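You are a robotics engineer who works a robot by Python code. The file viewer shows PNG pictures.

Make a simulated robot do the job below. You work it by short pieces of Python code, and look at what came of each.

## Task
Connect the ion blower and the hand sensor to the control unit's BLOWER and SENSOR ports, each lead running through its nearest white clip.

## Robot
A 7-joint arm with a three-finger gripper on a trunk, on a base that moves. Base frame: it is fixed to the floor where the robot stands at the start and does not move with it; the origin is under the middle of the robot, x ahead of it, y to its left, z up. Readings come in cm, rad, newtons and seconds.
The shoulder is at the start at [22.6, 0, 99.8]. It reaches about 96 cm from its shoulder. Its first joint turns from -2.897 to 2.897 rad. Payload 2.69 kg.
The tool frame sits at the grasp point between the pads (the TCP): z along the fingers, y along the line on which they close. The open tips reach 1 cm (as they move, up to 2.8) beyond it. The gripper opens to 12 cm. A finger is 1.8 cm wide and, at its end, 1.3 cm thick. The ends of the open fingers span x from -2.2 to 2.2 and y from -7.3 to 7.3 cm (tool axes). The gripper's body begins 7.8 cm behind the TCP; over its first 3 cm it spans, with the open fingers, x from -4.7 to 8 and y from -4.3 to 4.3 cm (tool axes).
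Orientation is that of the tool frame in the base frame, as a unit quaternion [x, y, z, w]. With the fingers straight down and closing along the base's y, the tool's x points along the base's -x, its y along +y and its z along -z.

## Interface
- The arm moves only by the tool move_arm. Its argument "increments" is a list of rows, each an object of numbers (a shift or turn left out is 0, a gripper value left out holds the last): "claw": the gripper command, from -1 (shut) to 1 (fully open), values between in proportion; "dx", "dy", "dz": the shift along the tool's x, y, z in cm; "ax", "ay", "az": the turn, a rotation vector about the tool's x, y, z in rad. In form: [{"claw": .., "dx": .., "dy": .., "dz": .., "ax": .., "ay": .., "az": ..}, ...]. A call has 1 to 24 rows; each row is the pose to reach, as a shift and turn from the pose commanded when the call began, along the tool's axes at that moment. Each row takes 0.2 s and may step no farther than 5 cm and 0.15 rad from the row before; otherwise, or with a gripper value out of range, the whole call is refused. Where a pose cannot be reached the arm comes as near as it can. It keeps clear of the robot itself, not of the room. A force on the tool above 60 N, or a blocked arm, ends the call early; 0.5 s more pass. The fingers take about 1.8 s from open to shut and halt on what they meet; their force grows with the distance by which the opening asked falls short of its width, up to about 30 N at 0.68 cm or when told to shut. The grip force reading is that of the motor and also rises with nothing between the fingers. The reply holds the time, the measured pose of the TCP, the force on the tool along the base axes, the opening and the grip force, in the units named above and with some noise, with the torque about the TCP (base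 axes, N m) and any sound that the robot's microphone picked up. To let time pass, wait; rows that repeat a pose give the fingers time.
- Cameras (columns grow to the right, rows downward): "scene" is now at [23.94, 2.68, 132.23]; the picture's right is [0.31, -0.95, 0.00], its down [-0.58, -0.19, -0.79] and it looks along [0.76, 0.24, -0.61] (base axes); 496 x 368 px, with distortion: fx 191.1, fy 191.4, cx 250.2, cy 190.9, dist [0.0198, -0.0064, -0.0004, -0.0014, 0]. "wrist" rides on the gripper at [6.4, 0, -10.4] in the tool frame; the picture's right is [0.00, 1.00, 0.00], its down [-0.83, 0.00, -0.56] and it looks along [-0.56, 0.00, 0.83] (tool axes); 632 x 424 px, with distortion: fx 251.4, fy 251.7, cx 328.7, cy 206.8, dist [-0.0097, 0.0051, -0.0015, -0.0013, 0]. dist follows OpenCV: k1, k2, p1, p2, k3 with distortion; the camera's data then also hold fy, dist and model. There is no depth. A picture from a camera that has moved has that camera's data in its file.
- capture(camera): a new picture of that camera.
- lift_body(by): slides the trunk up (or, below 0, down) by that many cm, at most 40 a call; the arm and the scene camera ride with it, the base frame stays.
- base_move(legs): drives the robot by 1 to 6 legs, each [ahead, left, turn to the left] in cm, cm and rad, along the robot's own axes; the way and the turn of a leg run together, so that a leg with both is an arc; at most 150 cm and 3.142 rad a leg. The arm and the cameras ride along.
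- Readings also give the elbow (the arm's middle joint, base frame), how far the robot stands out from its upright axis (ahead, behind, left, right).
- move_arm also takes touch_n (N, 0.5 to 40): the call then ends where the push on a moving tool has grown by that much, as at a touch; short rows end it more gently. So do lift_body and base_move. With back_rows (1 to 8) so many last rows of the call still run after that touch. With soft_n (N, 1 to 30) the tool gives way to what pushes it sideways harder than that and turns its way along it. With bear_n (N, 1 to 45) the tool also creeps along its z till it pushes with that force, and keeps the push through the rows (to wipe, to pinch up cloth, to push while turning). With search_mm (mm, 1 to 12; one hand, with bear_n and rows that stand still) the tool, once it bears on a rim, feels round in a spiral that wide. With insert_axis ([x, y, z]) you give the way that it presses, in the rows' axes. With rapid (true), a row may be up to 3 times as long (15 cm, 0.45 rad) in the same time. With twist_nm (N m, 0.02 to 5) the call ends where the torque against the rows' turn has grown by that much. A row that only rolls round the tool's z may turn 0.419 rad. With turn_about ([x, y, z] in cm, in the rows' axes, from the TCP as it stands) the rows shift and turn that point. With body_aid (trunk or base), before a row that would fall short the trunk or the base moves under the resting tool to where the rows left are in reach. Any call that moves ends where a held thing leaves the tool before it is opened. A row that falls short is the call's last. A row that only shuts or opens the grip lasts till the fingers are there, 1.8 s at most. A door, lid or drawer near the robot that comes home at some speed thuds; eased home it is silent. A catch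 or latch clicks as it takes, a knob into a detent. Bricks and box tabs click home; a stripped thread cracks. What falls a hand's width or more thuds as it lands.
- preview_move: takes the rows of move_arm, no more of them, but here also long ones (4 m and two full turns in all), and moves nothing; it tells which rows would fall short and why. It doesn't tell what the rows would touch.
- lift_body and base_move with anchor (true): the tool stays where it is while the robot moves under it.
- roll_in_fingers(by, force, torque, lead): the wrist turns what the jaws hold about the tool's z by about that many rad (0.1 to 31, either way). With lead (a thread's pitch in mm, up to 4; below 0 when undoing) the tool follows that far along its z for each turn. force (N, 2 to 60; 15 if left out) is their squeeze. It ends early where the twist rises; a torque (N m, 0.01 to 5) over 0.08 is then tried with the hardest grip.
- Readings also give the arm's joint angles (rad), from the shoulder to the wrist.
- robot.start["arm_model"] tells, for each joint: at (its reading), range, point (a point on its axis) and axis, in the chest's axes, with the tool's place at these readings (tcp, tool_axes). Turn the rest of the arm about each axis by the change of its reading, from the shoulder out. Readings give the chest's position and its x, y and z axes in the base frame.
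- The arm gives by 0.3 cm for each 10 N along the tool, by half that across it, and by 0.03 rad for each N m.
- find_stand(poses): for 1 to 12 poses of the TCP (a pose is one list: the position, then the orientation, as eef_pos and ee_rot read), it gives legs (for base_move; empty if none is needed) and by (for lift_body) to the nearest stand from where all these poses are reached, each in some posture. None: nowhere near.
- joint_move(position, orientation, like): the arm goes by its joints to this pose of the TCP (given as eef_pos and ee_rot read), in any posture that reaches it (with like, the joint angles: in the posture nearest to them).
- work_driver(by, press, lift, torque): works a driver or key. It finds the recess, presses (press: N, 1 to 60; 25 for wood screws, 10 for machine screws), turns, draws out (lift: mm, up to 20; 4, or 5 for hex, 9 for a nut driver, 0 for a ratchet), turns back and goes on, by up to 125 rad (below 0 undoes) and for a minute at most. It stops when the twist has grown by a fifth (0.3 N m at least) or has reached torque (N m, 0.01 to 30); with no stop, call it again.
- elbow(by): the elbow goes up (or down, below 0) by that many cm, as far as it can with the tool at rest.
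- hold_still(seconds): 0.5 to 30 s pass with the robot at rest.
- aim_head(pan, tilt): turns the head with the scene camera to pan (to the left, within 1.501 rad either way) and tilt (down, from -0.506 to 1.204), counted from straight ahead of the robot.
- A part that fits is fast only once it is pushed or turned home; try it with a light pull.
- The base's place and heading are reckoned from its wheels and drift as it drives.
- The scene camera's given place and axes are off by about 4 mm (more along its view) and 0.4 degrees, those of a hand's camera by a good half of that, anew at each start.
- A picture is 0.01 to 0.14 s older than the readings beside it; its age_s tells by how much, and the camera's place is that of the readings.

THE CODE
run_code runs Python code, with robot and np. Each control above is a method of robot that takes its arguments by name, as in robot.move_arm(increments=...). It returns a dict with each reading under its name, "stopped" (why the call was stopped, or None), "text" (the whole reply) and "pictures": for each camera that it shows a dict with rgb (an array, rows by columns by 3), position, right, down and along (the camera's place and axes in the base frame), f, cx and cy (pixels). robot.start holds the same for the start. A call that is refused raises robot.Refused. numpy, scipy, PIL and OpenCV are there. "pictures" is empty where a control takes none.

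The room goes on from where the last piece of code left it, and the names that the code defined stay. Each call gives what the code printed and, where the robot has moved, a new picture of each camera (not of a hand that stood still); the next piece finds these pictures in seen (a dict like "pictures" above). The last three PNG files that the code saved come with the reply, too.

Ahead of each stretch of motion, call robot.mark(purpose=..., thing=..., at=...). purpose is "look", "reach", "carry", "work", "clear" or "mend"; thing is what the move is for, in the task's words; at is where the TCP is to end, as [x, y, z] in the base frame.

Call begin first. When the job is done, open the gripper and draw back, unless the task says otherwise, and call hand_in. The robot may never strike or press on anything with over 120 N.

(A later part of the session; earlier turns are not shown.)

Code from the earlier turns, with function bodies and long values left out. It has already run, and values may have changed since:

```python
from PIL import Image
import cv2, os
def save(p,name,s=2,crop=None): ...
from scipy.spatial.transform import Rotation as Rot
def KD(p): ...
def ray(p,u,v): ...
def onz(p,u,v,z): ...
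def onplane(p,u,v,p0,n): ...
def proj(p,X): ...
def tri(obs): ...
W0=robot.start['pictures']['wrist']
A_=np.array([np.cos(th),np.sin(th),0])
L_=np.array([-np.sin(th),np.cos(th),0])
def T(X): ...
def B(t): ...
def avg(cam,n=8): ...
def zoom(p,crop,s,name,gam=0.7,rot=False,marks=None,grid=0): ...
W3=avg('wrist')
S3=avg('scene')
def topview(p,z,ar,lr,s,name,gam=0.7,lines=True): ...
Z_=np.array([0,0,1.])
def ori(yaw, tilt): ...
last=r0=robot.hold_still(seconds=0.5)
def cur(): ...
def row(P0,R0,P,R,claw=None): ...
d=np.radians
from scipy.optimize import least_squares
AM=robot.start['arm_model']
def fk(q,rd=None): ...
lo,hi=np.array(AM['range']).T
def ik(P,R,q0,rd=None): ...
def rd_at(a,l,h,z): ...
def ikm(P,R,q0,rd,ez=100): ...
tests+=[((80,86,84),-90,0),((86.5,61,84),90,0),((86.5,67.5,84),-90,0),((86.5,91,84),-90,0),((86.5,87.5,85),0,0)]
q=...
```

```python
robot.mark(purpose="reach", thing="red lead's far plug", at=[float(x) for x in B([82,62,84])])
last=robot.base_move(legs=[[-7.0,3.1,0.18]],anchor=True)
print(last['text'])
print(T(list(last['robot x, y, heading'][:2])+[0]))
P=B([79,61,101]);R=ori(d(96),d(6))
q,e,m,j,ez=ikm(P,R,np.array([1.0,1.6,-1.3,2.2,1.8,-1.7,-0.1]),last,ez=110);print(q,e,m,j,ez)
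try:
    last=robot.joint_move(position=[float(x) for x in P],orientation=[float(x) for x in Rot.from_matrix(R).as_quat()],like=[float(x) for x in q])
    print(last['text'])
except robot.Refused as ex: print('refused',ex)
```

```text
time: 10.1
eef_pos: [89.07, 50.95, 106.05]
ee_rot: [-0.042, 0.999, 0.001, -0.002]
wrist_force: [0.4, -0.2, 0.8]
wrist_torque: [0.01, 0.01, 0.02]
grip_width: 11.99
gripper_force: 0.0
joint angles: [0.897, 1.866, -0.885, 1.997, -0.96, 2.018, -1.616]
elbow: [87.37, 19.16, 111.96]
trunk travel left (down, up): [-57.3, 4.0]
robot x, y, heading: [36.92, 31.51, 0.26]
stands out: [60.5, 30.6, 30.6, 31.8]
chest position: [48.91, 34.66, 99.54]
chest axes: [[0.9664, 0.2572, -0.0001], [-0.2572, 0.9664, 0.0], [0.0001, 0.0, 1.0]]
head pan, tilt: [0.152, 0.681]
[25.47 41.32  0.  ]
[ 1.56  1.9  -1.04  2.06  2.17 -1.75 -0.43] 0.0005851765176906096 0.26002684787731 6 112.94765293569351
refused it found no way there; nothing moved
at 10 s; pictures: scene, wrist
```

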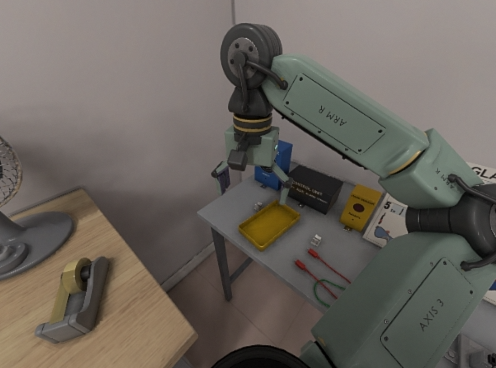

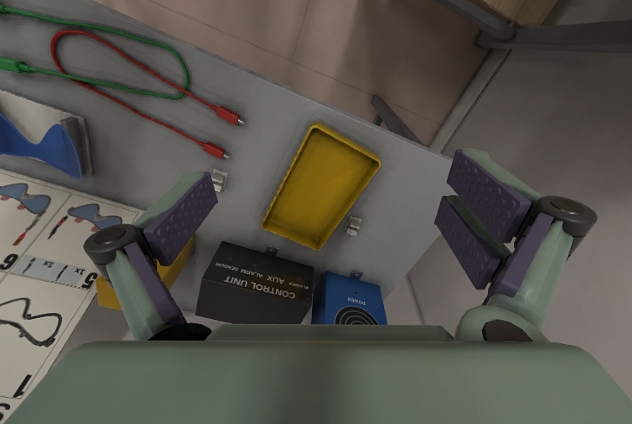

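```python
S4=avg('scene',6);W4=avg('wrist',6)
q0=np.array(last['joint angles'])
Pg=B([80,61,97]);Rg=ori(d(96),d(6))
qg,e,m,j,ez=ikm(Pg,Rg,np.array([1.0,1.6,-1.3,2.2,1.8,-1.7,-0.1]),last,ez=109);print(qg,e,m,j,ez)
def path(qa,qb,n=9): return [fk(qa+(qb-qa)*s) for s in np.linspace(0,1,n)]
def dev(F):
    P=np.array([f[0] for f in F]);u=P[-1]-P[0];t=np.clip((P-P[0])@u/(u@u),0,1)
    return np.linalg.norm(P-P[0]-t[:,None]*u,axis=1).max()
F=path(q0,qg,13);print('direct',dev(F));print(np.array([T(f[0]) for f in F]))
def cost(qm):
    F=path(q0,qm)+path(qm,qg)[1:]
    P=np.array([T(f[0]) for f in F]);E=np.array([T(f[2][3]) for f in F]);Wr=np.array([T(f[2][5]) for f in F])
    return np.r_[np.linalg.norm(np.diff(P,axis=0),axis=1),2*np.maximum(P[:,0]-85,0),2*np.maximum(102-P[:-2,2],0),np.maximum(105-E[:,2],0),np.maximum(107-Wr[:,2],0),np.maximum(64-P[:,0],0),3*(qm-(q0+qg)/2)]
s=least_squares(cost,(q0+qg)/2,bounds=(lo+.15,hi-.15));qm=s.x;print(qm)
F1=path(q0,qm);F2=path(qm,qg);print(dev(F1),dev(F2))
for f in F1+F2[1:]: print(T(f[0]),'z',T(f[1][:,2]),'elbow',T(f[2][3]),'wrist',T(f[2][5]))
```

```text
[ 1.56  1.85 -1.12  2.1   2.09 -1.7  -0.43] 4.353990886362744e-05 0.31196510281186285 6 110.9840378795614
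direct 30.62163076287998
[[ 69.07  75.86 105.96]
 [ 62.66  79.22 106.97]
 [ 57.49  82.38 111.29]
 [ 55.4   85.38 117.95]
 [ 57.43  88.03 125.09]
 [ 63.47  89.91 130.6 ]
 [ 72.21  90.47 132.69]
 [ 81.51  89.27 130.5 ]
 [ 89.02  86.13 124.4 ]
 [ 92.82  81.23 115.86]
 [ 92.09  75.03 107.08]
 [ 87.29  68.12 100.27]
 [ 80.    61.    97.  ]]
[ 2.02  1.65 -0.92  2.42  1.62 -0.22 -1.03]
21.829567743051147 7.068907455205021
[ 69.07  75.86 105.96] z [-0. -0. -1.] elbow [ 77.22  45.22 112.15] wrist [ 69.12  75.91 129.5 ]
[ 62.48  75.79 106.46] z [-0.37  0.15 -0.92] elbow [ 76.05  40.55 111.2 ] wrist [ 71.18  72.19 128.03]
[ 57.04  76.09 110.78] z [-0.66  0.33 -0.67] elbow [ 74.2   36.06 110.24] wrist [ 72.64  68.29 126.59]
[ 54.87  76.62 117.74] z [-0.79  0.52 -0.32] elbow [ 71.69  31.86 109.27] wrist [ 73.5   64.31 125.17]
[ 57.02  76.83 125.14] z [-0.71  0.7   0.06] elbow [ 68.57  28.05 108.3 ] wrist [ 73.75  60.33 123.78]
[ 63.01  75.97 130.5 ] z [-0.44  0.83  0.34] elbow [ 64.91  24.71 107.32] wrist [ 73.42  56.46 122.41]
[ 70.96  73.61 131.96] z [-0.07  0.88  0.46] elbow [ 60.77  21.93 106.33] wrist [ 72.54  52.8  121.07]
[ 78.18  69.94 128.88] z [0.3  0.87 0.39] elbow [ 56.26  19.76 105.34] wrist [ 71.15  49.41 119.76]
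[ 82.19  65.75 122.11] z [0.55 0.82 0.15] elbow [ 51.46  18.28 104.34] wrist [ 69.33  46.37 118.48]
[ 84.75  66.58 117.93] z [ 0.58  0.81 -0.04] elbow [ 53.51  18.89 105.19] wrist [ 70.99  47.5  118.79]
[ 86.28  67.09 113.56] z [ 0.58  0.78 -0.23] elbow [ 55.52  19.64 106.03] wrist [ 72.58  48.75 119.06]
[ 86.84  67.19 109.27] z [ 0.54  0.72 -0.43] elbow [ 57.46  20.52 106.87] wrist [ 74.1   50.13 119.31]
[ 86.51  66.84 105.33] z [ 0.47  0.65 -0.6 ] elbow [ 59.32  21.53 107.71] wrist [ 75.54  51.62 119.55]
[ 85.45  66.   101.96] z [ 0.36  0.54 -0.76] elbow [ 61.11  22.66 108.54] wrist [ 76.88  53.22 119.77]
[83.87 64.71 99.37] z [ 0.24  0.42 -0.88] elbow [ 62.8   23.91 109.36] wrist [ 78.12  54.91 119.99]
[81.98 63.   97.68] z [ 0.12  0.27 -0.96] elbow [ 64.39  25.27 110.18] wrist [ 79.24  56.7  120.2 ]
[80. 61. 97.] z [-0.01  0.1  -0.99] elbow [ 65.88  26.72 110.98] wrist [ 80.25  58.55 120.41]
at 10 s; pictures: none, as the robot has not moved
```

```python
def cost(qm):
    F1=path(q0,qm);F2=path(qm,qg);F=F1+F2[1:]
    P=np.array([T(f[0]) for f in F]);E=np.array([T(f[2][3]) for f in F]);Wr=np.array([T(f[2][5]) for f in F])
    return np.r_[np.linalg.norm(np.diff(P,axis=0),axis=1),2*np.maximum(P[:,0]-86,0),2*np.maximum(102-P[:-3,2],0),np.maximum(105-E[:,2],0),np.maximum(107-Wr[:,2],0),np.maximum(62-P[:,0],0),2*(qm-(q0+qg)/2),3*max(dev(F1)-14,0),3*max(dev(F2)-14,0),10*max(abs(qm[5])-0.5,0)]
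for init in [(q0+qg)/2,q0*.6+qg*.4]:
    s=least_squares(cost,init,bounds=(lo+.15,hi-.15));qm=s.x;print(qm,s.cost)
F1=path(q0,qm);F2=path(qm,qg);print(dev(F1),dev(F2))
for f in F1+F2[1:]: print(T(f[0]),'z',T(f[1][:,2]),'x',T(f[1][:,0]),'elbow',T(f[2][3]),'wrist',T(f[2][5]))
zoom(S4,(220,130,440,320),6,'a.png',grid=10)
```

```text
[ 1.69  1.67 -1.37  2.42  1.03  0.42 -1.04] 356.2671885348385
[ 1.69  1.67 -1.37  2.42  1.03  0.42 -1.04] 356.2671873873207
14.94732368651732 13.96826647304372
[ 69.07  75.86 105.96] z [-0. -0. -1.] x [-0.92 -0.39  0.  ] elbow [ 77.22  45.22 112.15] wrist [ 69.12  75.91 129.5 ]
[ 64.11  75.41 104.1 ] z [-0.3   0.05 -0.95] x [-0.91 -0.32  0.27] elbow [ 76.6   41.96 111.17] wrist [ 71.21  74.27 126.52]
[ 59.38  75.31 104.59] z [-0.58  0.13 -0.8 ] x [-0.81 -0.22  0.55] elbow [ 75.62  38.75 110.18] wrist [ 73.03  72.28 123.53]
[ 56.06  75.88 107.18] z [-0.78  0.25 -0.57] x [-0.6  -0.1   0.79] elbow [ 74.3   35.63 109.18] wrist [ 74.52  69.97 120.54]
[ 55.17  77.07 111.02] z [-0.87  0.41 -0.28] x [-0.3   0.01  0.95] elbow [ 72.64  32.63 108.16] wrist [ 75.61  67.43 117.6 ]
[ 57.17  78.49 114.89] z [-0.81  0.58  0.01] x [0.07 0.09 0.99] elbow [ 70.65  29.8  107.13] wrist [ 76.27  64.72 114.73]
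[ 61.81  79.53 117.44] z [-0.62  0.75  0.23] x [0.45 0.1  0.89] elbow [ 68.35  27.18 106.09] wrist [ 76.47  61.95 111.96]
[ 68.08  79.64 117.64] z [-0.34  0.87  0.35] x [0.77 0.05 0.63] elbow [ 65.76  24.81 105.04] wrist [ 76.2   59.18 109.31]
[ 74.46  78.55 115.  ] z [-0.04  0.94  0.35] x [ 0.96 -0.06  0.27] elbow [ 62.91  22.71 103.99] wrist [ 75.49  56.51 106.8 ]
[ 80.46  79.44 112.8 ] z [0.17 0.97 0.19] x [ 0.98 -0.19  0.07] elbow [ 63.36  23.13 104.88] wrist [ 76.41  56.7  108.27]
[ 85.23  79.06 109.7 ] z [ 0.34  0.94 -0.01] x [ 0.93 -0.34 -0.12] elbow [ 63.8   23.58 105.77] wrist [ 77.24  56.92 109.82]
[ 88.36  77.6  106.09] z [ 0.44  0.87 -0.23] x [ 0.83 -0.49 -0.27] elbow [ 64.21  24.05 106.65] wrist [ 77.98  57.15 111.44]
[ 89.65  75.27 102.47] z [ 0.47  0.76 -0.45] x [ 0.68 -0.64 -0.37] elbow [ 64.59  24.54 107.53] wrist [ 78.64  57.41 113.13]
[89.13 72.31 99.34] z [ 0.42  0.62 -0.66] x [ 0.5  -0.77 -0.4 ] elbow [ 64.95  25.06 108.4 ] wrist [ 79.19  57.68 114.88]
[87.05 68.86 97.17] z [ 0.31  0.46 -0.83] x [ 0.34 -0.87 -0.36] elbow [ 65.29  25.59 109.27] wrist [ 79.65  57.96 116.68]
[83.82 65.07 96.32] z [ 0.16  0.29 -0.94] x [ 0.19 -0.95 -0.26] elbow [ 65.6   26.15 110.13] wrist [ 80.    58.25 118.52]
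[80. 61. 97.] z [-0.01  0.1  -0.99] x [ 0.1  -0.99 -0.1 ] elbow [ 65.88  26.72 110.98] wrist [ 80.25  58.55 120.41]
at 10 s; pictures: a.png
```

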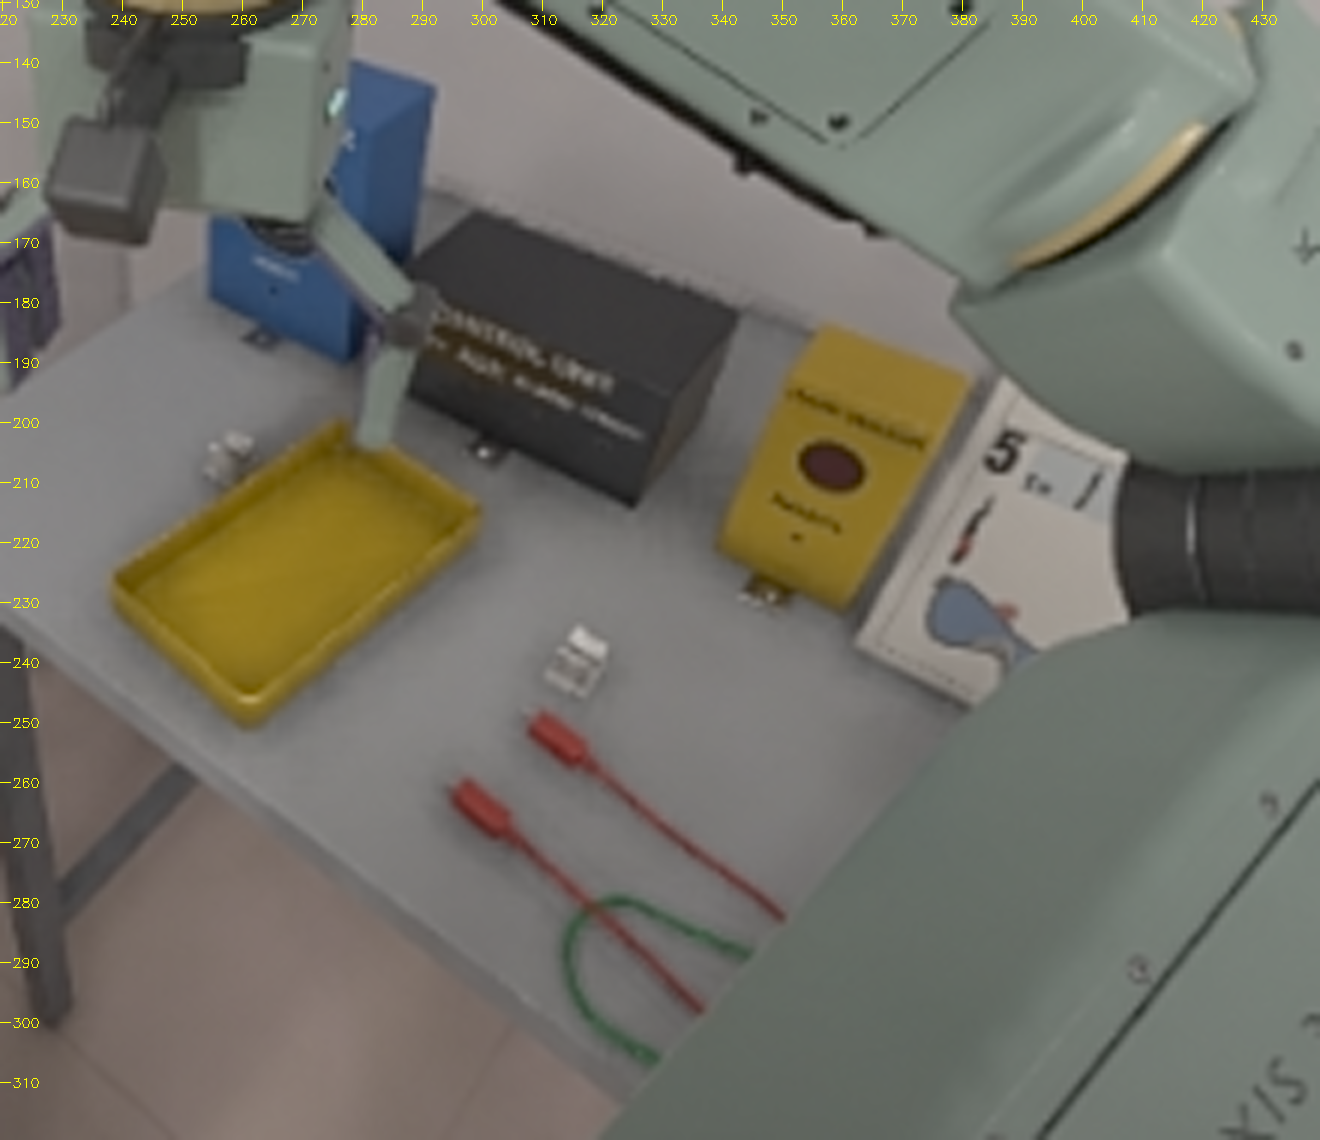

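```python
def jm(q):
    global last
    P,R,_=fk(q)
    last=robot.joint_move(position=[float(x) for x in P],orientation=[float(x) for x in Rot.from_matrix(R).as_quat()],like=[float(x) for x in q])
def show():
    P,R=cur()
    print('t',last['time'],'stop',last['stopped'],'TCP',T(P),'z',T(R[:,2]),'x',T(R[:,0]),'F',T(last['wrist_force']),'w',last['grip_width'],'gf',last['gripper_force'],'\n  q',last['joint angles'],'elbow',T(last['elbow']))
    for l in last['text'].split('\n'):
        if l.split(':')[0] not in('time','eef_pos','ee_rot','wrist_force','wrist_torque','grip_width','gripper_force','joint angles','elbow','trunk travel left (down, up)','robot x, y, heading','stands out','chest position','chest axes','head pan, tilt'): print('  >>',l)
try:
    jm(qm);show()
    jm(qg);show()
except robot.Refused as ex: print('refused',ex)
```

```text
refused it found no way there; nothing moved
at 10 s; pictures: scene, wrist
```

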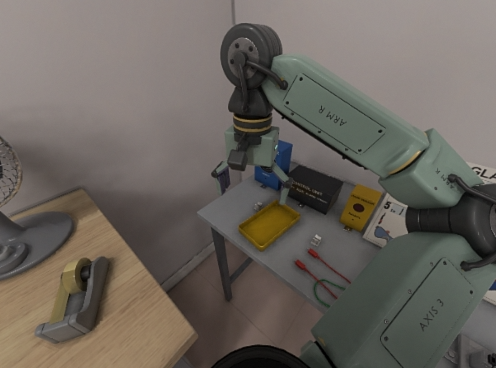

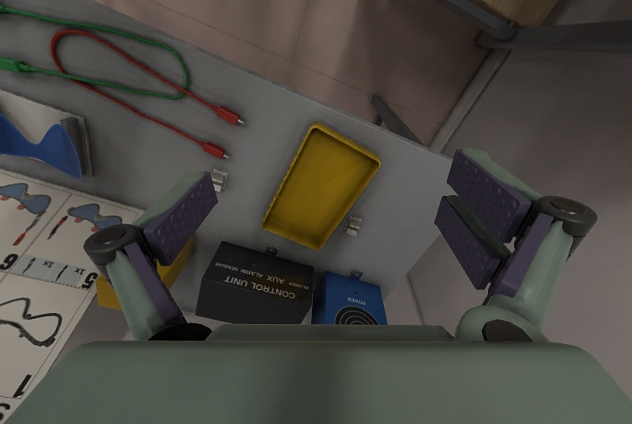

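```python
def sm(s): return s*s*(3-2*s)
P0,R0=cur()
rows=[row(P0,R0,*fk(q0+(qm-q0)*0.3*sm(s))[:2],claw=1) for s in np.linspace(0,1,10)[1:]]
pv=robot.preview_move(increments=rows);print(pv['text'])
last=robot.move_arm(increments=rows);show()
try:
    jm(qm);show()
    jm(qg);show()
except robot.Refused as ex: print('refused',ex)
```

```text
every row is in reach
t 12.4 stop None TCP [ 57.83  75.49 105.48] z [-0.67  0.17 -0.72] x [-0.74 -0.17  0.65] F [-0.   -0.32  0.6 ] w 11.99 gf 0.0 
  q [1.077, 1.719, -0.979, 2.124, -0.424, 1.58, -1.34] elbow [ 76.61  38.81 106.77]
  >> joints allow a turn about the tool's z of: [1.047, -2.269]
refused it found no way there; nothing moved
at 12 s; pictures: scene, wrist
```

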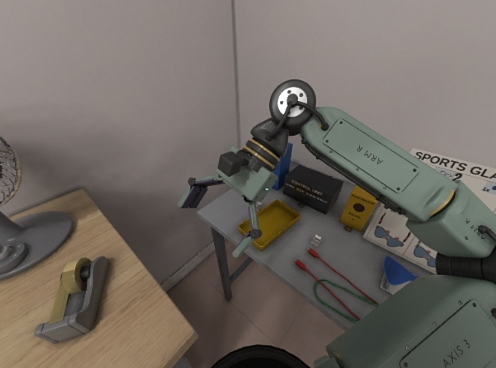

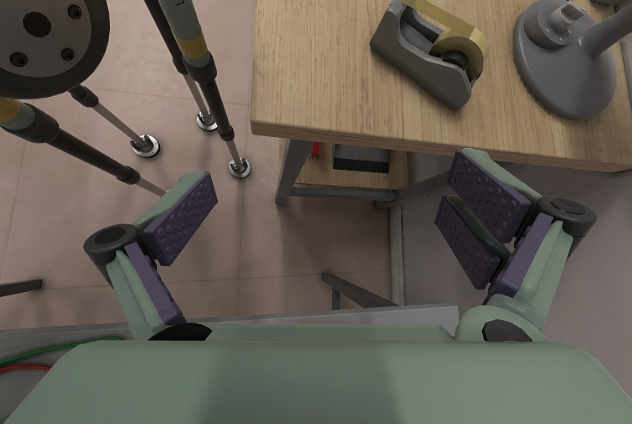

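```python
from scipy.interpolate import CubicSpline
q1=np.array(last['joint angles']);P0,R0=cur()
def qpath(qs,n):
    # evenly spaced in tool motion
    t=np.r_[0,np.cumsum([np.linalg.norm(b-a) for a,b in zip(qs,qs[1:])])]
    cs=CubicSpline(t,qs,bc_type='natural');tt=np.linspace(0,t[-1],400);F=[fk(cs(x)) for x in tt]
    ds=[max(np.linalg.norm(a[0]-b[0])/5,Rot.from_matrix(a[1].T@b[1]).magnitude()/.15) for a,b in zip(F,F[1:])]
    S=np.r_[0,np.cumsum(ds)]
    return [cs(np.interp(s,S,tt)) for s in np.linspace(0,S[-1],n+1)[1:]],S[-1]
for q5 in (1.2,1.7,2.2):
    qv=np.array([1.65,1.75,-1.3,2.3,q5,0.0,-0.95])
    Q,n=qpath([q1,qv,qg],24)
    rows=[row(P0,R0,*fk(q)[:2]) for q in Q]
    try: print(q5,n,robot.preview_move(increments=rows)['text'])
    except robot.Refused as ex: print('refused',ex)
print(robot.preview_move(increments=[row(P0,R0,Pg,Rg)])['text'])
print(robot.preview_move(increments=[row(P0,R0,*fk(qm)[:2])])['text'])
```

```text
1.2 31.859022387933003 would fall short: row 16 (row 16: joint 6 at its end (1 is at the shoulder); short by 2.1 cm and 3.752 rad; another posture of the arm reaches the last pose; with body_aid the robot looks for a place from which the rows are in reach)
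1.7 32.88545499127865 would fall short: row 16 (row 16: joint 6 at its end (1 is at the shoulder); short by 2.3 cm and 3.84 rad; another posture of the arm reaches the last pose; with body_aid the robot looks for a place from which the rows are in reach)
2.2 34.96732456775626 would fall short: row 15 (row 15: joint 6 at its end (1 is at the shoulder); short by 2.7 cm and 4.084 rad; another posture of the arm reaches the last pose; with body_aid the robot looks for a place from which the rows are in reach)
would fall short: row 1 (row 1: joint 6, 7 at its end (1 is at the shoulder); short by 5.0 cm and 0.314 rad; another posture of the arm reaches the last pose; with body_aid the robot looks for a place from which the rows are in reach)
every row is in reach
at 12 s; pictures: scene, wrist
```

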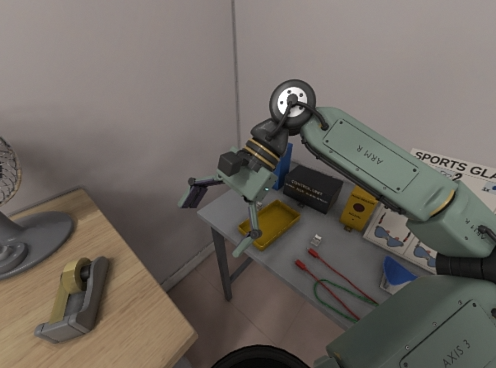

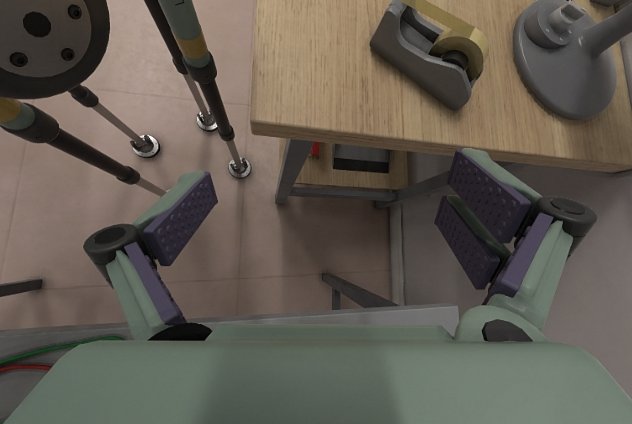

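```python
def unwrap(rows):
    prev=np.zeros(3)
    for o in rows:
        w=np.array([o['ax'],o['ay'],o['az']]);n=np.linalg.norm(w)
        if n>1e-6:
            w2=w*(1-2*np.pi/n)
            if np.linalg.norm(w2-prev)<np.linalg.norm(w-prev): w=w2
        o['ax'],o['ay'],o['az']=map(float,w);prev=w
    return rows
for q5 in (0.8,1.2,1.7,2.2,2.6):
    qv=np.array([1.65,1.75,-1.3,2.3,q5,0.0,-0.95])
    Q,n=qpath([q1,qv,qg],24)
    rows=unwrap([row(P0,R0,*fk(q)[:2]) for q in Q])
    try: print(q5,n,robot.preview_move(increments=rows)['text'])
    except robot.Refused as ex: print('refused',ex)
```

```text
0.8 31.67407505116899 every row is in reach
1.2 31.859022387933003 every row is in reach
1.7 32.88545499127865 every row is in reach
2.2 34.96732456775626 every row is in reach
2.6 37.45692297929909 every row is in reach
at 12 s; pictures: scene, wrist
```

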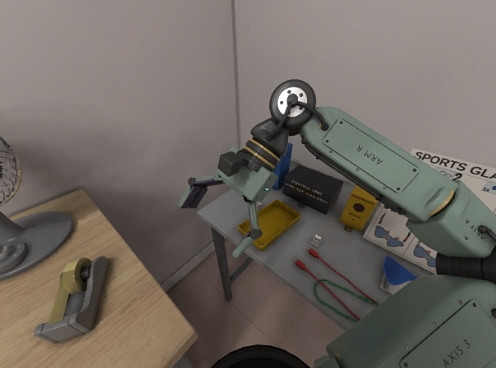

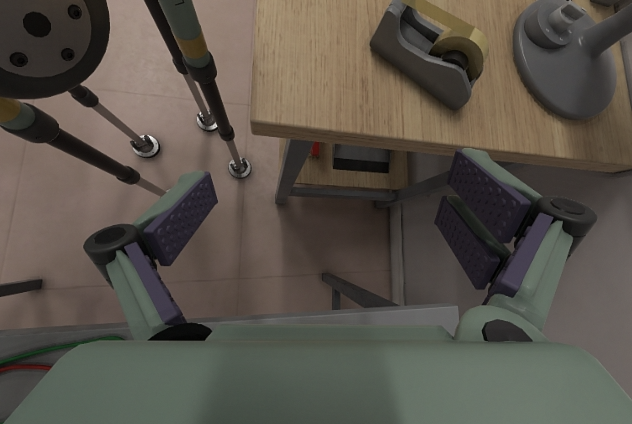

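```python
qv=np.array([1.65,1.78,-1.25,2.3,1.4,0.0,-0.95])
Q,n=qpath([q1,qv,qg],36);print(n)
F=[fk(q) for q in Q]
for q,f in list(zip(Q,F))[::3]: print(round(q[5],2),T(f[0]),'z',T(f[1][:,2]),'elbow',T(f[2][3]),'wrist',T(f[2][5]))
Pm=np.array([T(f[0]) for f in F]);print(Pm.max(0),Pm.min(0),Q[23])
rows=unwrap([row(P0,R0,*f[:2]) for f in F[:24]])
W=np.array([[o['ax'],o['ay'],o['az']] for o in rows]);print(np.linalg.norm(np.diff(W,axis=0),axis=1))
print(robot.preview_move(increments=rows)['text'])
```

```text
32.082520230047464
1.51 [ 56.37  75.39 106.83] z [-0.75  0.2  -0.63] elbow [ 76.1   37.72 106.89] wrist [ 74.01  70.67 121.68]
1.31 [ 54.14  75.88 111.73] z [-0.89  0.32 -0.33] elbow [ 74.23  34.45 106.98] wrist [ 75.03  68.36 119.54]
1.11 [ 55.09  77.27 116.82] z [-0.88  0.48 -0.03] elbow [ 72.23  31.65 107.09] wrist [ 75.79  66.08 117.62]
0.92 [ 58.96  78.99 120.87] z [-0.74  0.64  0.21] elbow [ 70.19  29.31 107.21] wrist [ 76.32  63.87 115.95]
0.71 [ 64.98  80.45 122.96] z [-0.5   0.79  0.36] elbow [ 68.21  27.4  107.36] wrist [ 76.67  61.83 114.56]
0.49 [ 72.06  81.18 122.56] z [-0.21  0.9   0.38] elbow [ 66.4   25.91 107.56] wrist [ 76.93  60.   113.5 ]
0.26 [ 78.95  80.95 119.66] z [0.08 0.95 0.29] elbow [ 64.89  24.84 107.82] wrist [ 77.16  58.49 112.85]
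-0.01 [ 84.47  79.77 114.74] z [0.3  0.95 0.08] elbow [ 63.83  24.2  108.16] wrist [ 77.48  57.39 112.73]
-0.31 [ 87.79  77.72 108.74] z [ 0.42  0.89 -0.19] elbow [ 63.38  24.04 108.61] wrist [ 77.96  56.82 113.27]
-0.64 [ 88.49  74.7  102.88] z [ 0.42  0.76 -0.49] elbow [ 63.53  24.32 109.17] wrist [ 78.59  56.77 114.48]
-1.01 [86.7  70.56 98.42] z [ 0.31  0.57 -0.76] elbow [ 64.18  24.98 109.81] wrist [ 79.29  57.2  116.32]
-1.41 [83.03 65.22 96.51] z [ 0.13  0.31 -0.94] elbow [ 65.17  25.97 110.53] wrist [ 79.94  57.97 118.69]
[ 88.55  81.21 123.11] [54.11 61.03 96.51] [ 1.66  1.79 -1.25  2.29  1.53 -0.2  -0.89]
[0.13 0.13 0.13 0.13 0.13 0.13 0.13 0.13 0.13 0.13 0.13 0.13 0.13 0.13 0.13 0.13 0.14 0.14 0.14 0.14 0.14 0.14 0.14]
every row is in reach
at 12 s; pictures: scene, wrist
```

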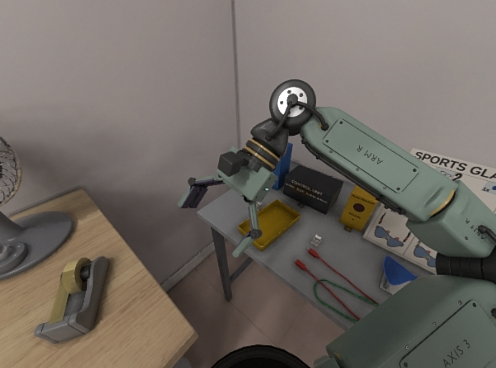

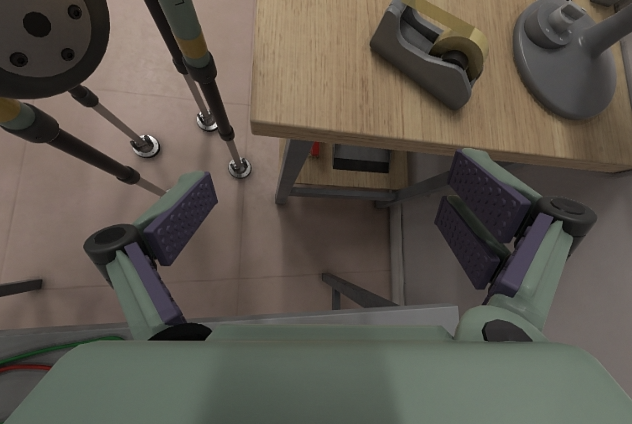

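```python
def cl(w): return float(np.clip(w/6-1,-1,1))
rows=unwrap([row(P0,R0,*f[:2],claw=1) for f in F[:12]])
last=robot.move_arm(increments=rows);show()
P0,R0=cur()
rows=unwrap([row(P0,R0,*f[:2],claw=cl(12 if i<6 else 3.2)) for i,f in enumerate(F[12:])])
pv=robot.preview_move(increments=rows)['text'];print(pv)
if pv.startswith('every'):
    last=robot.move_arm(increments=rows);show()
```

```text
t 15.3 stop None TCP [ 62.77  80.07 122.4 ] z [-0.59  0.74  0.32] x [0.54 0.07 0.84] F [ 0.12 -0.38 -0.5 ] w 11.99 gf 0.0 
  q [1.337, 1.496, -1.047, 2.264, 0.248, 0.656, -0.766] elbow [72.42 30.78 98.58]
  >> joints allow a turn about the tool's z of: [1.92, -3.316]
every row is in reach
t 21.2 stop None TCP [79.88 60.94 97.04] z [-0.01  0.11 -0.99] x [ 0.1  -0.99 -0.11] F [-1.17  0.04  0.  ] w 3.15 gf 0.0 
  q [1.593, 1.916, -1.15, 2.107, 2.136, -1.63, -0.466] elbow [ 64.52  26.67 112.88]
  >> joints allow a turn about the tool's z of: [0.175, -2.618]
at 21 s; pictures: scene, wrist
```

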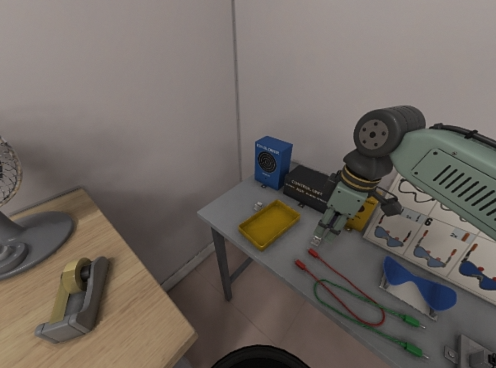

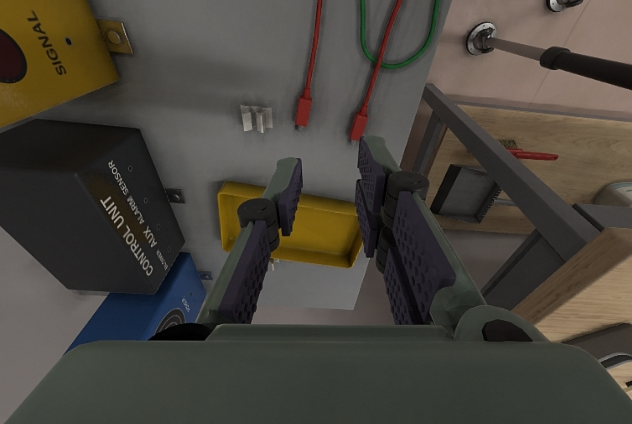

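```python
W5=avg('wrist');S5=avg('scene')
zoom(W5,(225,60,395,170),9,'a.png',grid=10)
zoom(W5,(20,0,220,260),5,'b.png',grid=10)
zoom(S5,(270,220,470,368),7,'c.png',grid=10)
```

```text
at 21 s; pictures: a.png, b.png, c.png
```

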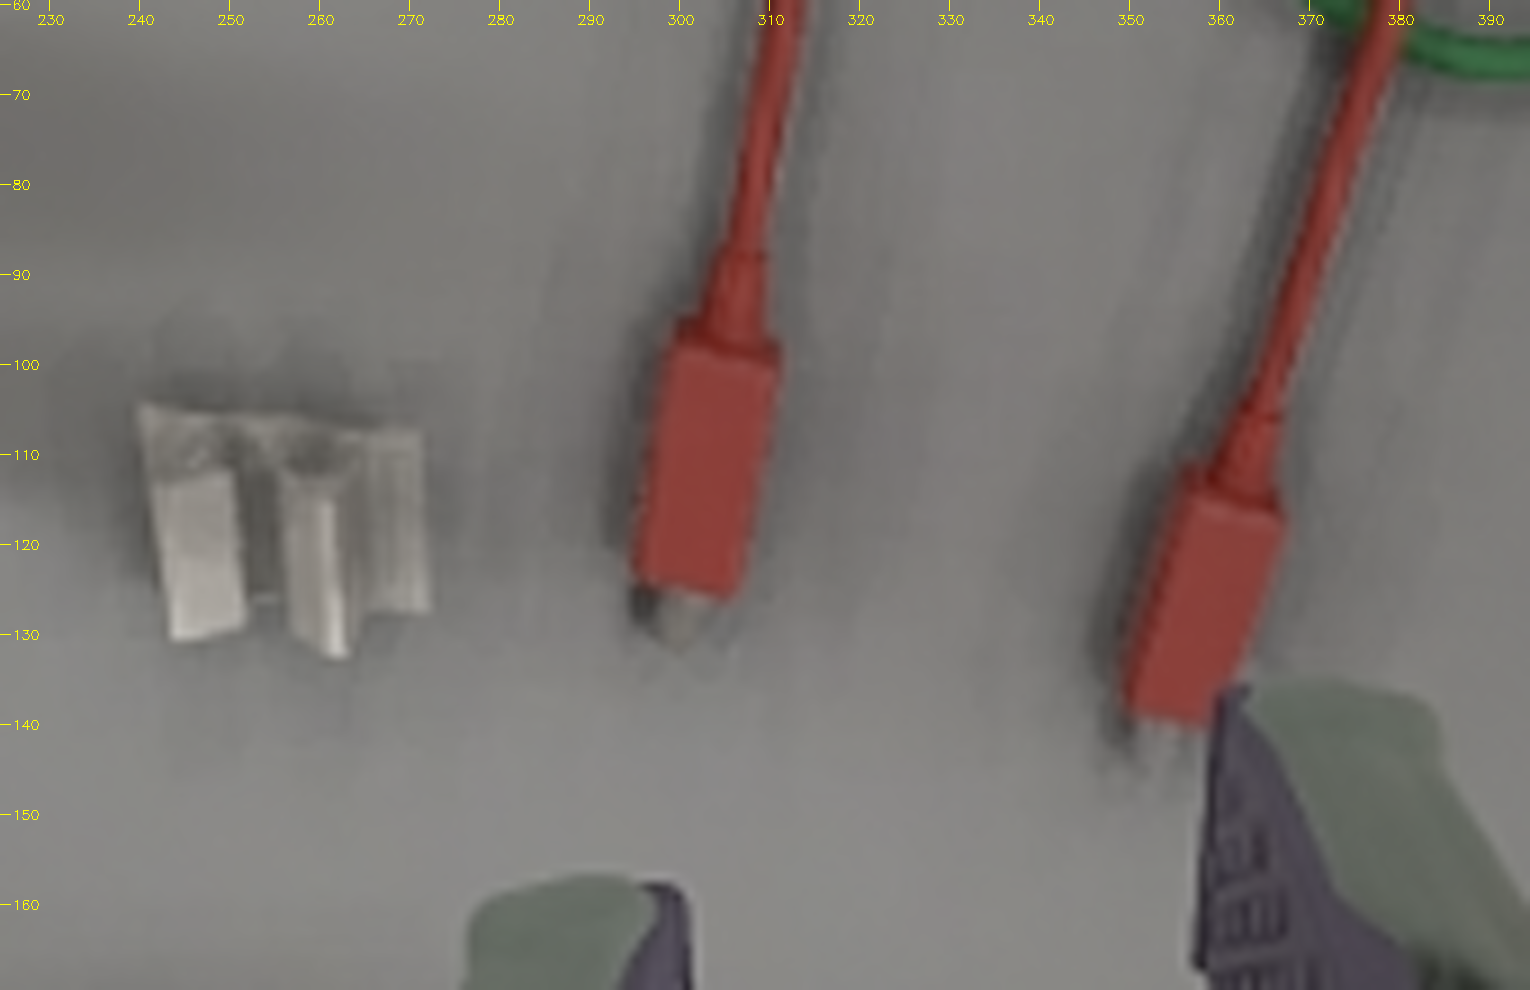

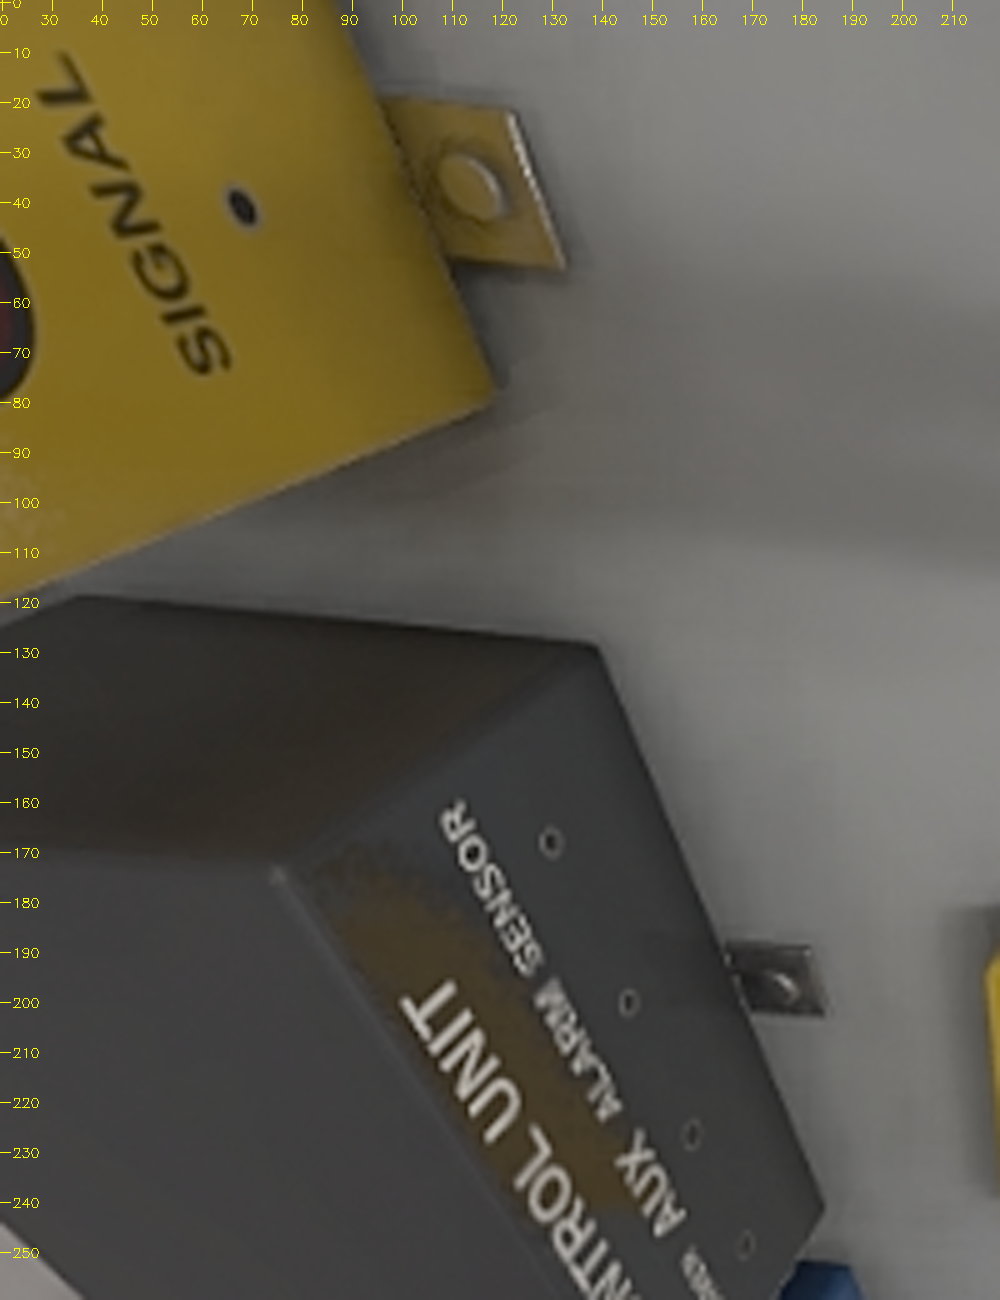

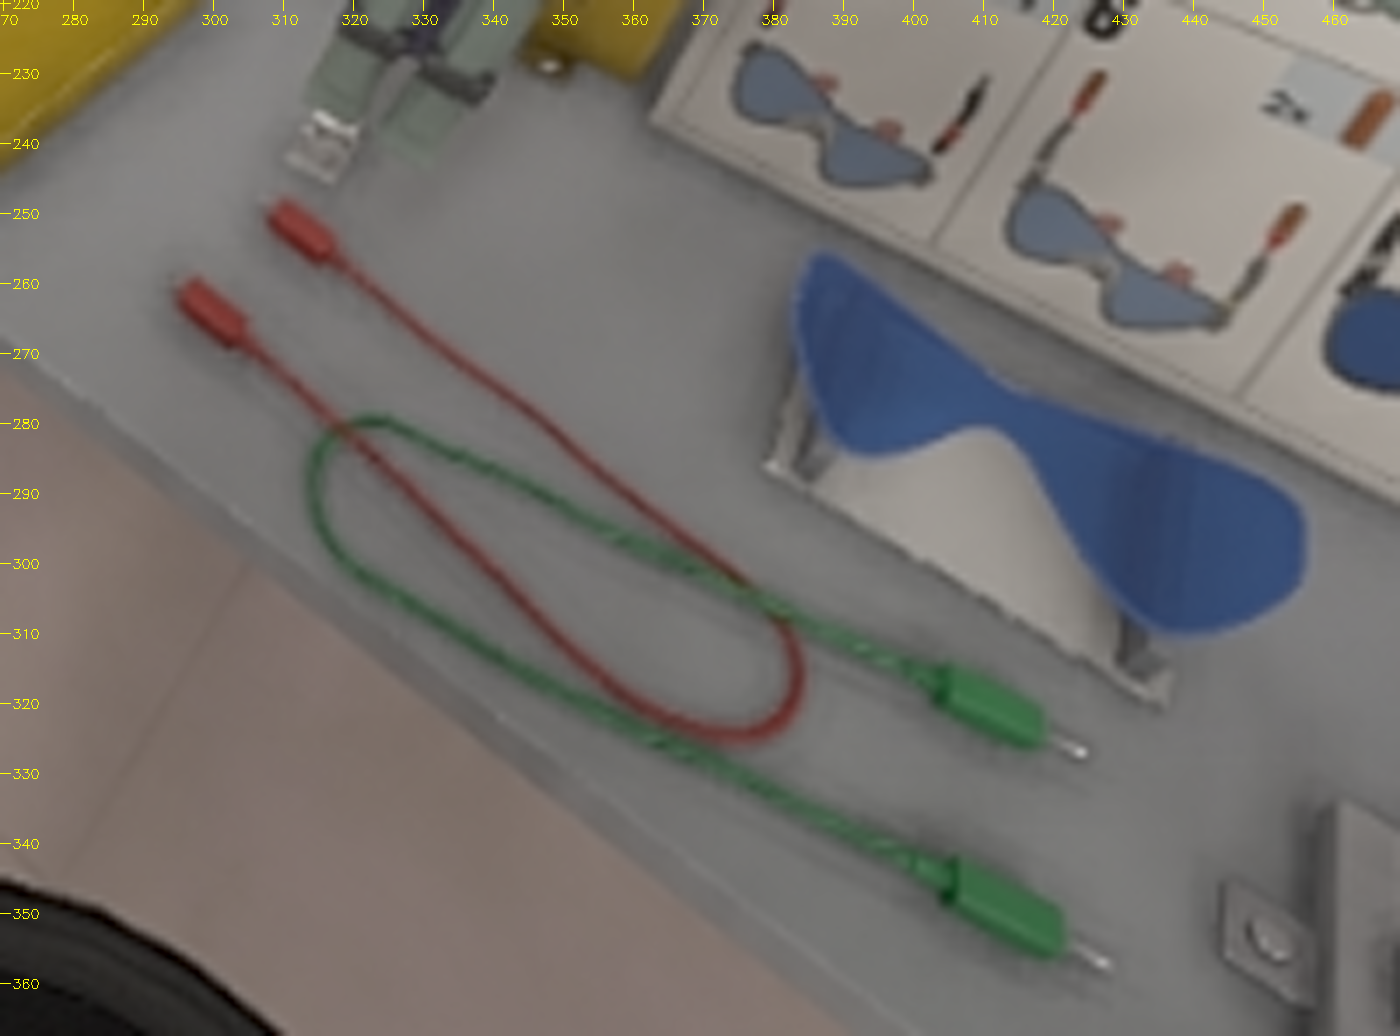

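```python
pts=dict(sens_port=((230.7,257.5),(129.6,168)),alarm=((254.8,264),(145.2,199.9)),aux=((278,270.3),(157.9,226.4)),blw=((300.5,276.3),(168.6,248.3)),cu_br=((222.5,240.3),(139,128.5)),cu_bl=((313.8,266.5),(184.5,241.5)),cu_tr=((202.5,278),(75,174)),screw=((271.6,249),(174,196)))
print('W3 vs W4',W3['position'],W4['position'])
for n,(w,s) in pts.items():
    X,e=tri([(W3,*w),(W5,*s)]);print(n,T(X),e)
def planeview(p,O,U,V,ur,vr,s,gam=0.7):
    uu=np.arange(ur[0],ur[1],1/s);vv=np.arange(vr[0],vr[1],1/s)
    Ug,Vg=np.meshgrid(uu,vv)
    X=O+Ug[...,None]*U+Vg[...,None]*V
    C=X.reshape(-1,3)-p['position'];x=C@p['right'];y=C@p['down'];w=C@p['along']
    x=x/w;y=y/w;k1,k2,p1,p2,k3=p['dist'];r2=x*x+y*y;k=1+k1*r2+k2*r2*r2
    u=p['f']*(x*k+2*p1*x*y+p2*(r2+2*x*x))+p['cx'];v=p['fy']*(y*k+p1*(r2+2*y*y)+2*p2*x*y)+p['cy']
    im=cv2.remap(p.get('f32',p['rgb']).astype(np.float32),u.reshape(Ug.shape).astype(np.float32),v.reshape(Ug.shape).astype(np.float32),cv2.INTER_CUBIC)
    im=np.ascontiguousarray((np.clip(im/255,0,1)**gam*255).astype(np.uint8))
    for a in range(int(np.ceil(ur[0])),int(ur[1])+1):
        for b in range(int(np.ceil(vr[0])),int(vr[1])+1):
            cv2.circle(im,(int((a-ur[0])*s),int((b-vr[0])*s)),1,(0,255,255),-1)
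    return im
ims=[]
for p,(u,v) in [(W5,(68,41)),(W5,(129.6,168)),(W5,(168.6,248.3)),(W3,(230.7,257.5)),(W3,(300.5,276.3)),(W3,(355.8,291.3))]:
    O=onplane(p,u,v,B([99.6,0,0]),A_);print(T(O))
    ims.append(planeview(p,O,-L_,-Z_,(-1.2,1.2),(-1.2,1.2),100))
Image.fromarray(np.hstack(ims)).save('a.png')
ims=[]
for p,(u,v) in [(S5,(411,320)),(S5,(413,349.5)),(S5,(312.5,252.5)),(W5,(303,110)),(W3,(213.5,149)),(W3,(228,114.5)),(W0,(296,279.3)),(W0,(295,297))]:
    O=onz(p,u,v,82);print(T(O))
    ims.append(planeview(p,O,-L_,-A_,(-3.5,3.5),(-1.5,1.5),100))
Image.fromarray(np.vstack([np.hstack(ims[i:i+2]) for i in range(0,8,2)])).save('b.png')
```

```text
W3 vs W4 [ 82.71  50.04 116.46] [ 82.75  50.28 116.48]
sens_port [99.81 69.34 84.4 ] [[0.0, -0.2], [-0.3, 0.2]]
alarm [99.84 73.66 84.32] [[0.0, -0.3], [-0.4, 0.3]]
aux [99.86 78.02 84.26] [[0.0, -0.3], [-0.4, 0.3]]
blw [99.94 82.43 84.13] [[0.0, -0.4], [-0.5, 0.4]]
cu_br [99.96 66.67 80.76] [[0.0, -0.4], [-0.6, 0.3]]
cu_bl [99.98 84.96 80.67] [[0.0, -0.7], [-0.7, 0.5]]
cu_tr [99.92 66.66 89.74] [[0.1, -0.5], [-1.1, 0.5]]
screw [98.85 75.8  80.62] [[-0.0, 0.2], [0.3, -0.1]]
[99.6  58.21 84.72]
[99.6  69.17 84.61]
[99.6  81.98 84.42]
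[99.6  69.36 84.62]
[99.6  82.35 84.54]
[99.6  93.89 84.52]
[80.52 38.45 82.  ]
[74.65 37.24 82.  ]
[81.61 63.05 82.  ]
[82.34 62.33 82.  ]
[81.8  62.85 82.  ]
[76.21 63.92 82.  ]
[73.71 35.68 82.  ]
[79.4  36.88 82.  ]
at 21 s; pictures: a.png, b.png
```

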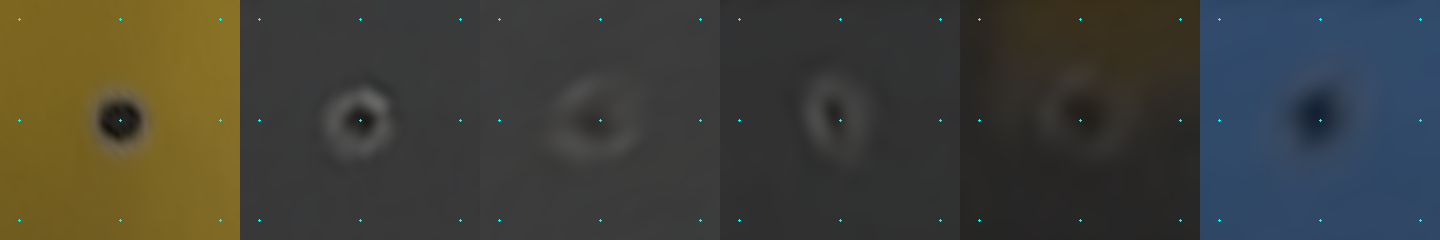

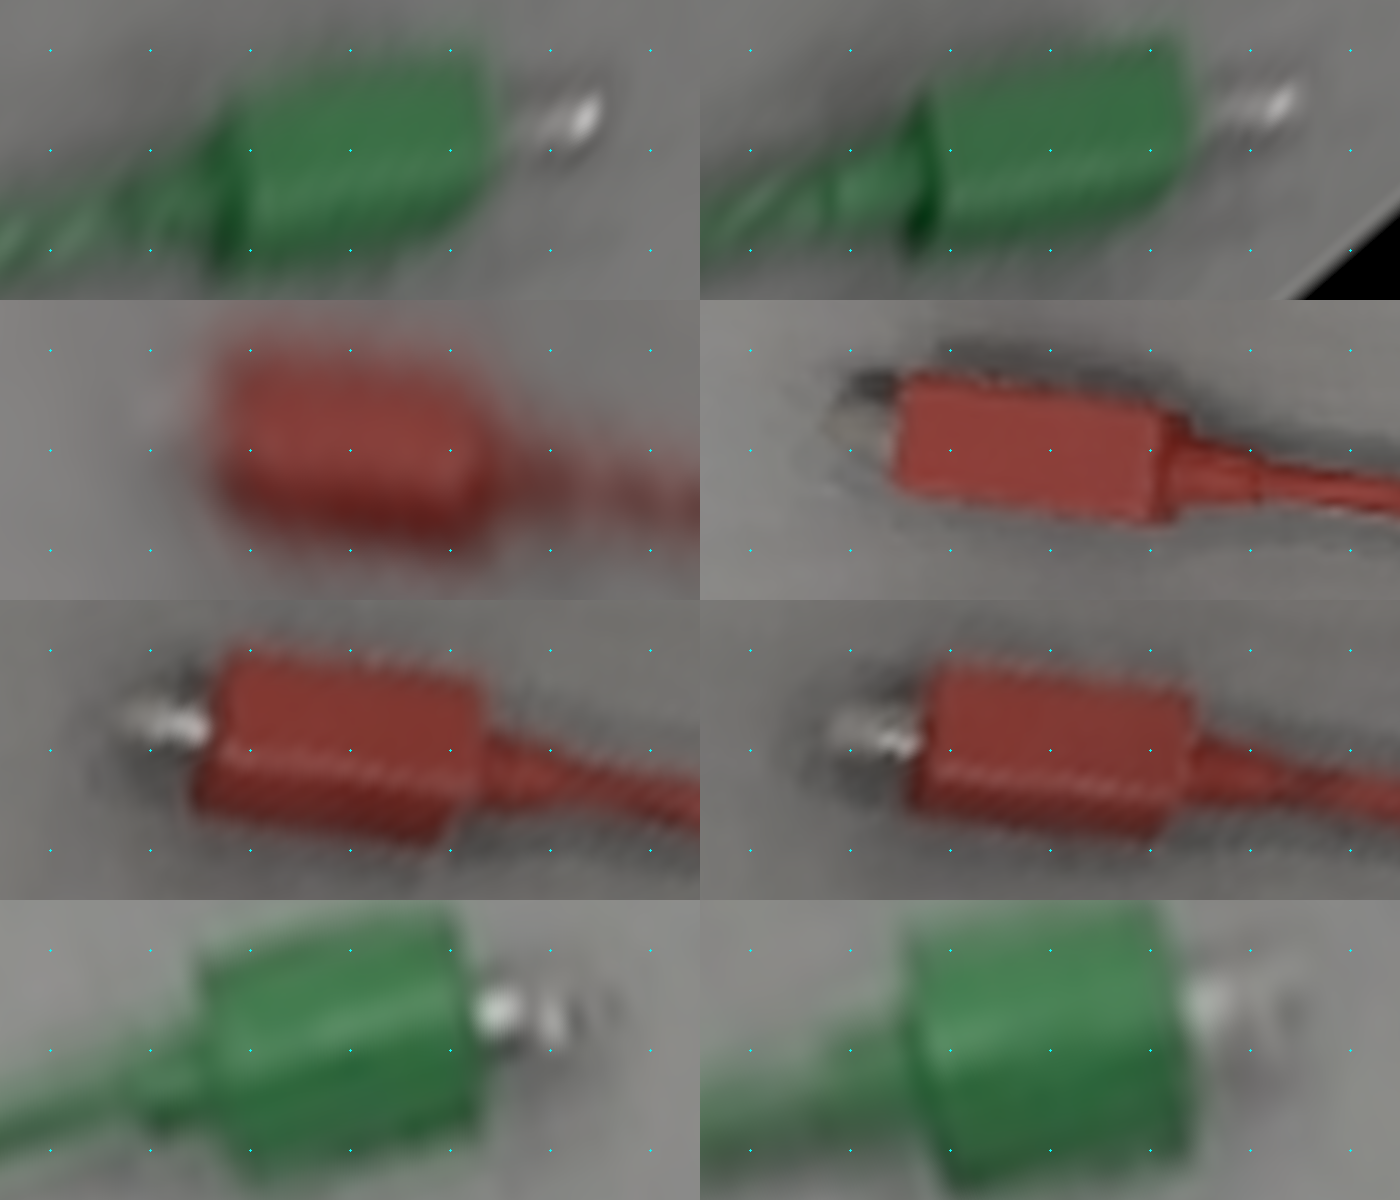

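```python
def gray(p): return p['f32'].mean(2).astype(np.float32)
def track(pa,pb,u,v,h=10):
    a=cv2.getRectSubPix(gray(pa),(2*h+1,2*h+1),(u,v));g=gray(pb)
    def f(x):
        b=cv2.getRectSubPix(g,(2*h+1,2*h+1),(float(u+x[0]),float(v+x[1])));return ((b-b.mean())/b.std()-(a-a.mean())/a.std()).ravel()
    best=min(((np.sum(f((i,j))**2),i,j) for i in range(-3,4) for j in range(-3,4)))
    from scipy.optimize import minimize
    s=minimize(lambda x:np.sum(f(x)**2),best[1:],method='Nelder-Mead',options=dict(xatol=.01,initial_simplex=np.array(best[1:])+np.array([[0,0],[.5,0],[0,.5]])))
    return u+s.x[0],v+s.x[1]
for n,(w,s) in pts.items():
    w4=track(W3,W4,*w);X,e=tri([(W4,*w4),(W5,*s)]);print(n,np.array(w4),T(X),e)
zoom(W4,(195,100,255,195),14,'a.png',grid=5)
zoom(W5,(260,125,420,260),9,'b.png',grid=10)
zoom(W5,(232,95,282,140),24,'c.png',grid=5,gam=1)
```

```text
sens_port [230.27 258.4 ] [100.28  69.71  83.89] [[0.0, -0.3], [-0.6, 0.3]]
alarm [253.85 264.74] [100.17  74.    83.94] [[0.0, -0.3], [-0.5, 0.3]]
aux [277.08 271.17] [100.17  78.41  83.91] [[0.0, -0.3], [-0.5, 0.3]]
blw [299.61 277.17] [100.23  82.87  83.78] [[0.0, -0.4], [-0.5, 0.4]]
cu_br [221.62 240.8 ] [100.34  66.92  80.27] [[0.0, -0.4], [-0.8, 0.4]]
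cu_bl [312.7  267.28] [100.21  85.35  80.33] [[0.0, -0.6], [-0.7, 0.5]]
cu_tr [201.39 278.62] [100.31  66.92  89.4 ] [[0.1, -0.5], [-1.1, 0.5]]
screw [270.67 249.69] [99.13 76.15 80.22] [[-0.0, 0.2], [0.2, -0.1]]
at 21 s; pictures: a.png, b.png, c.png
```

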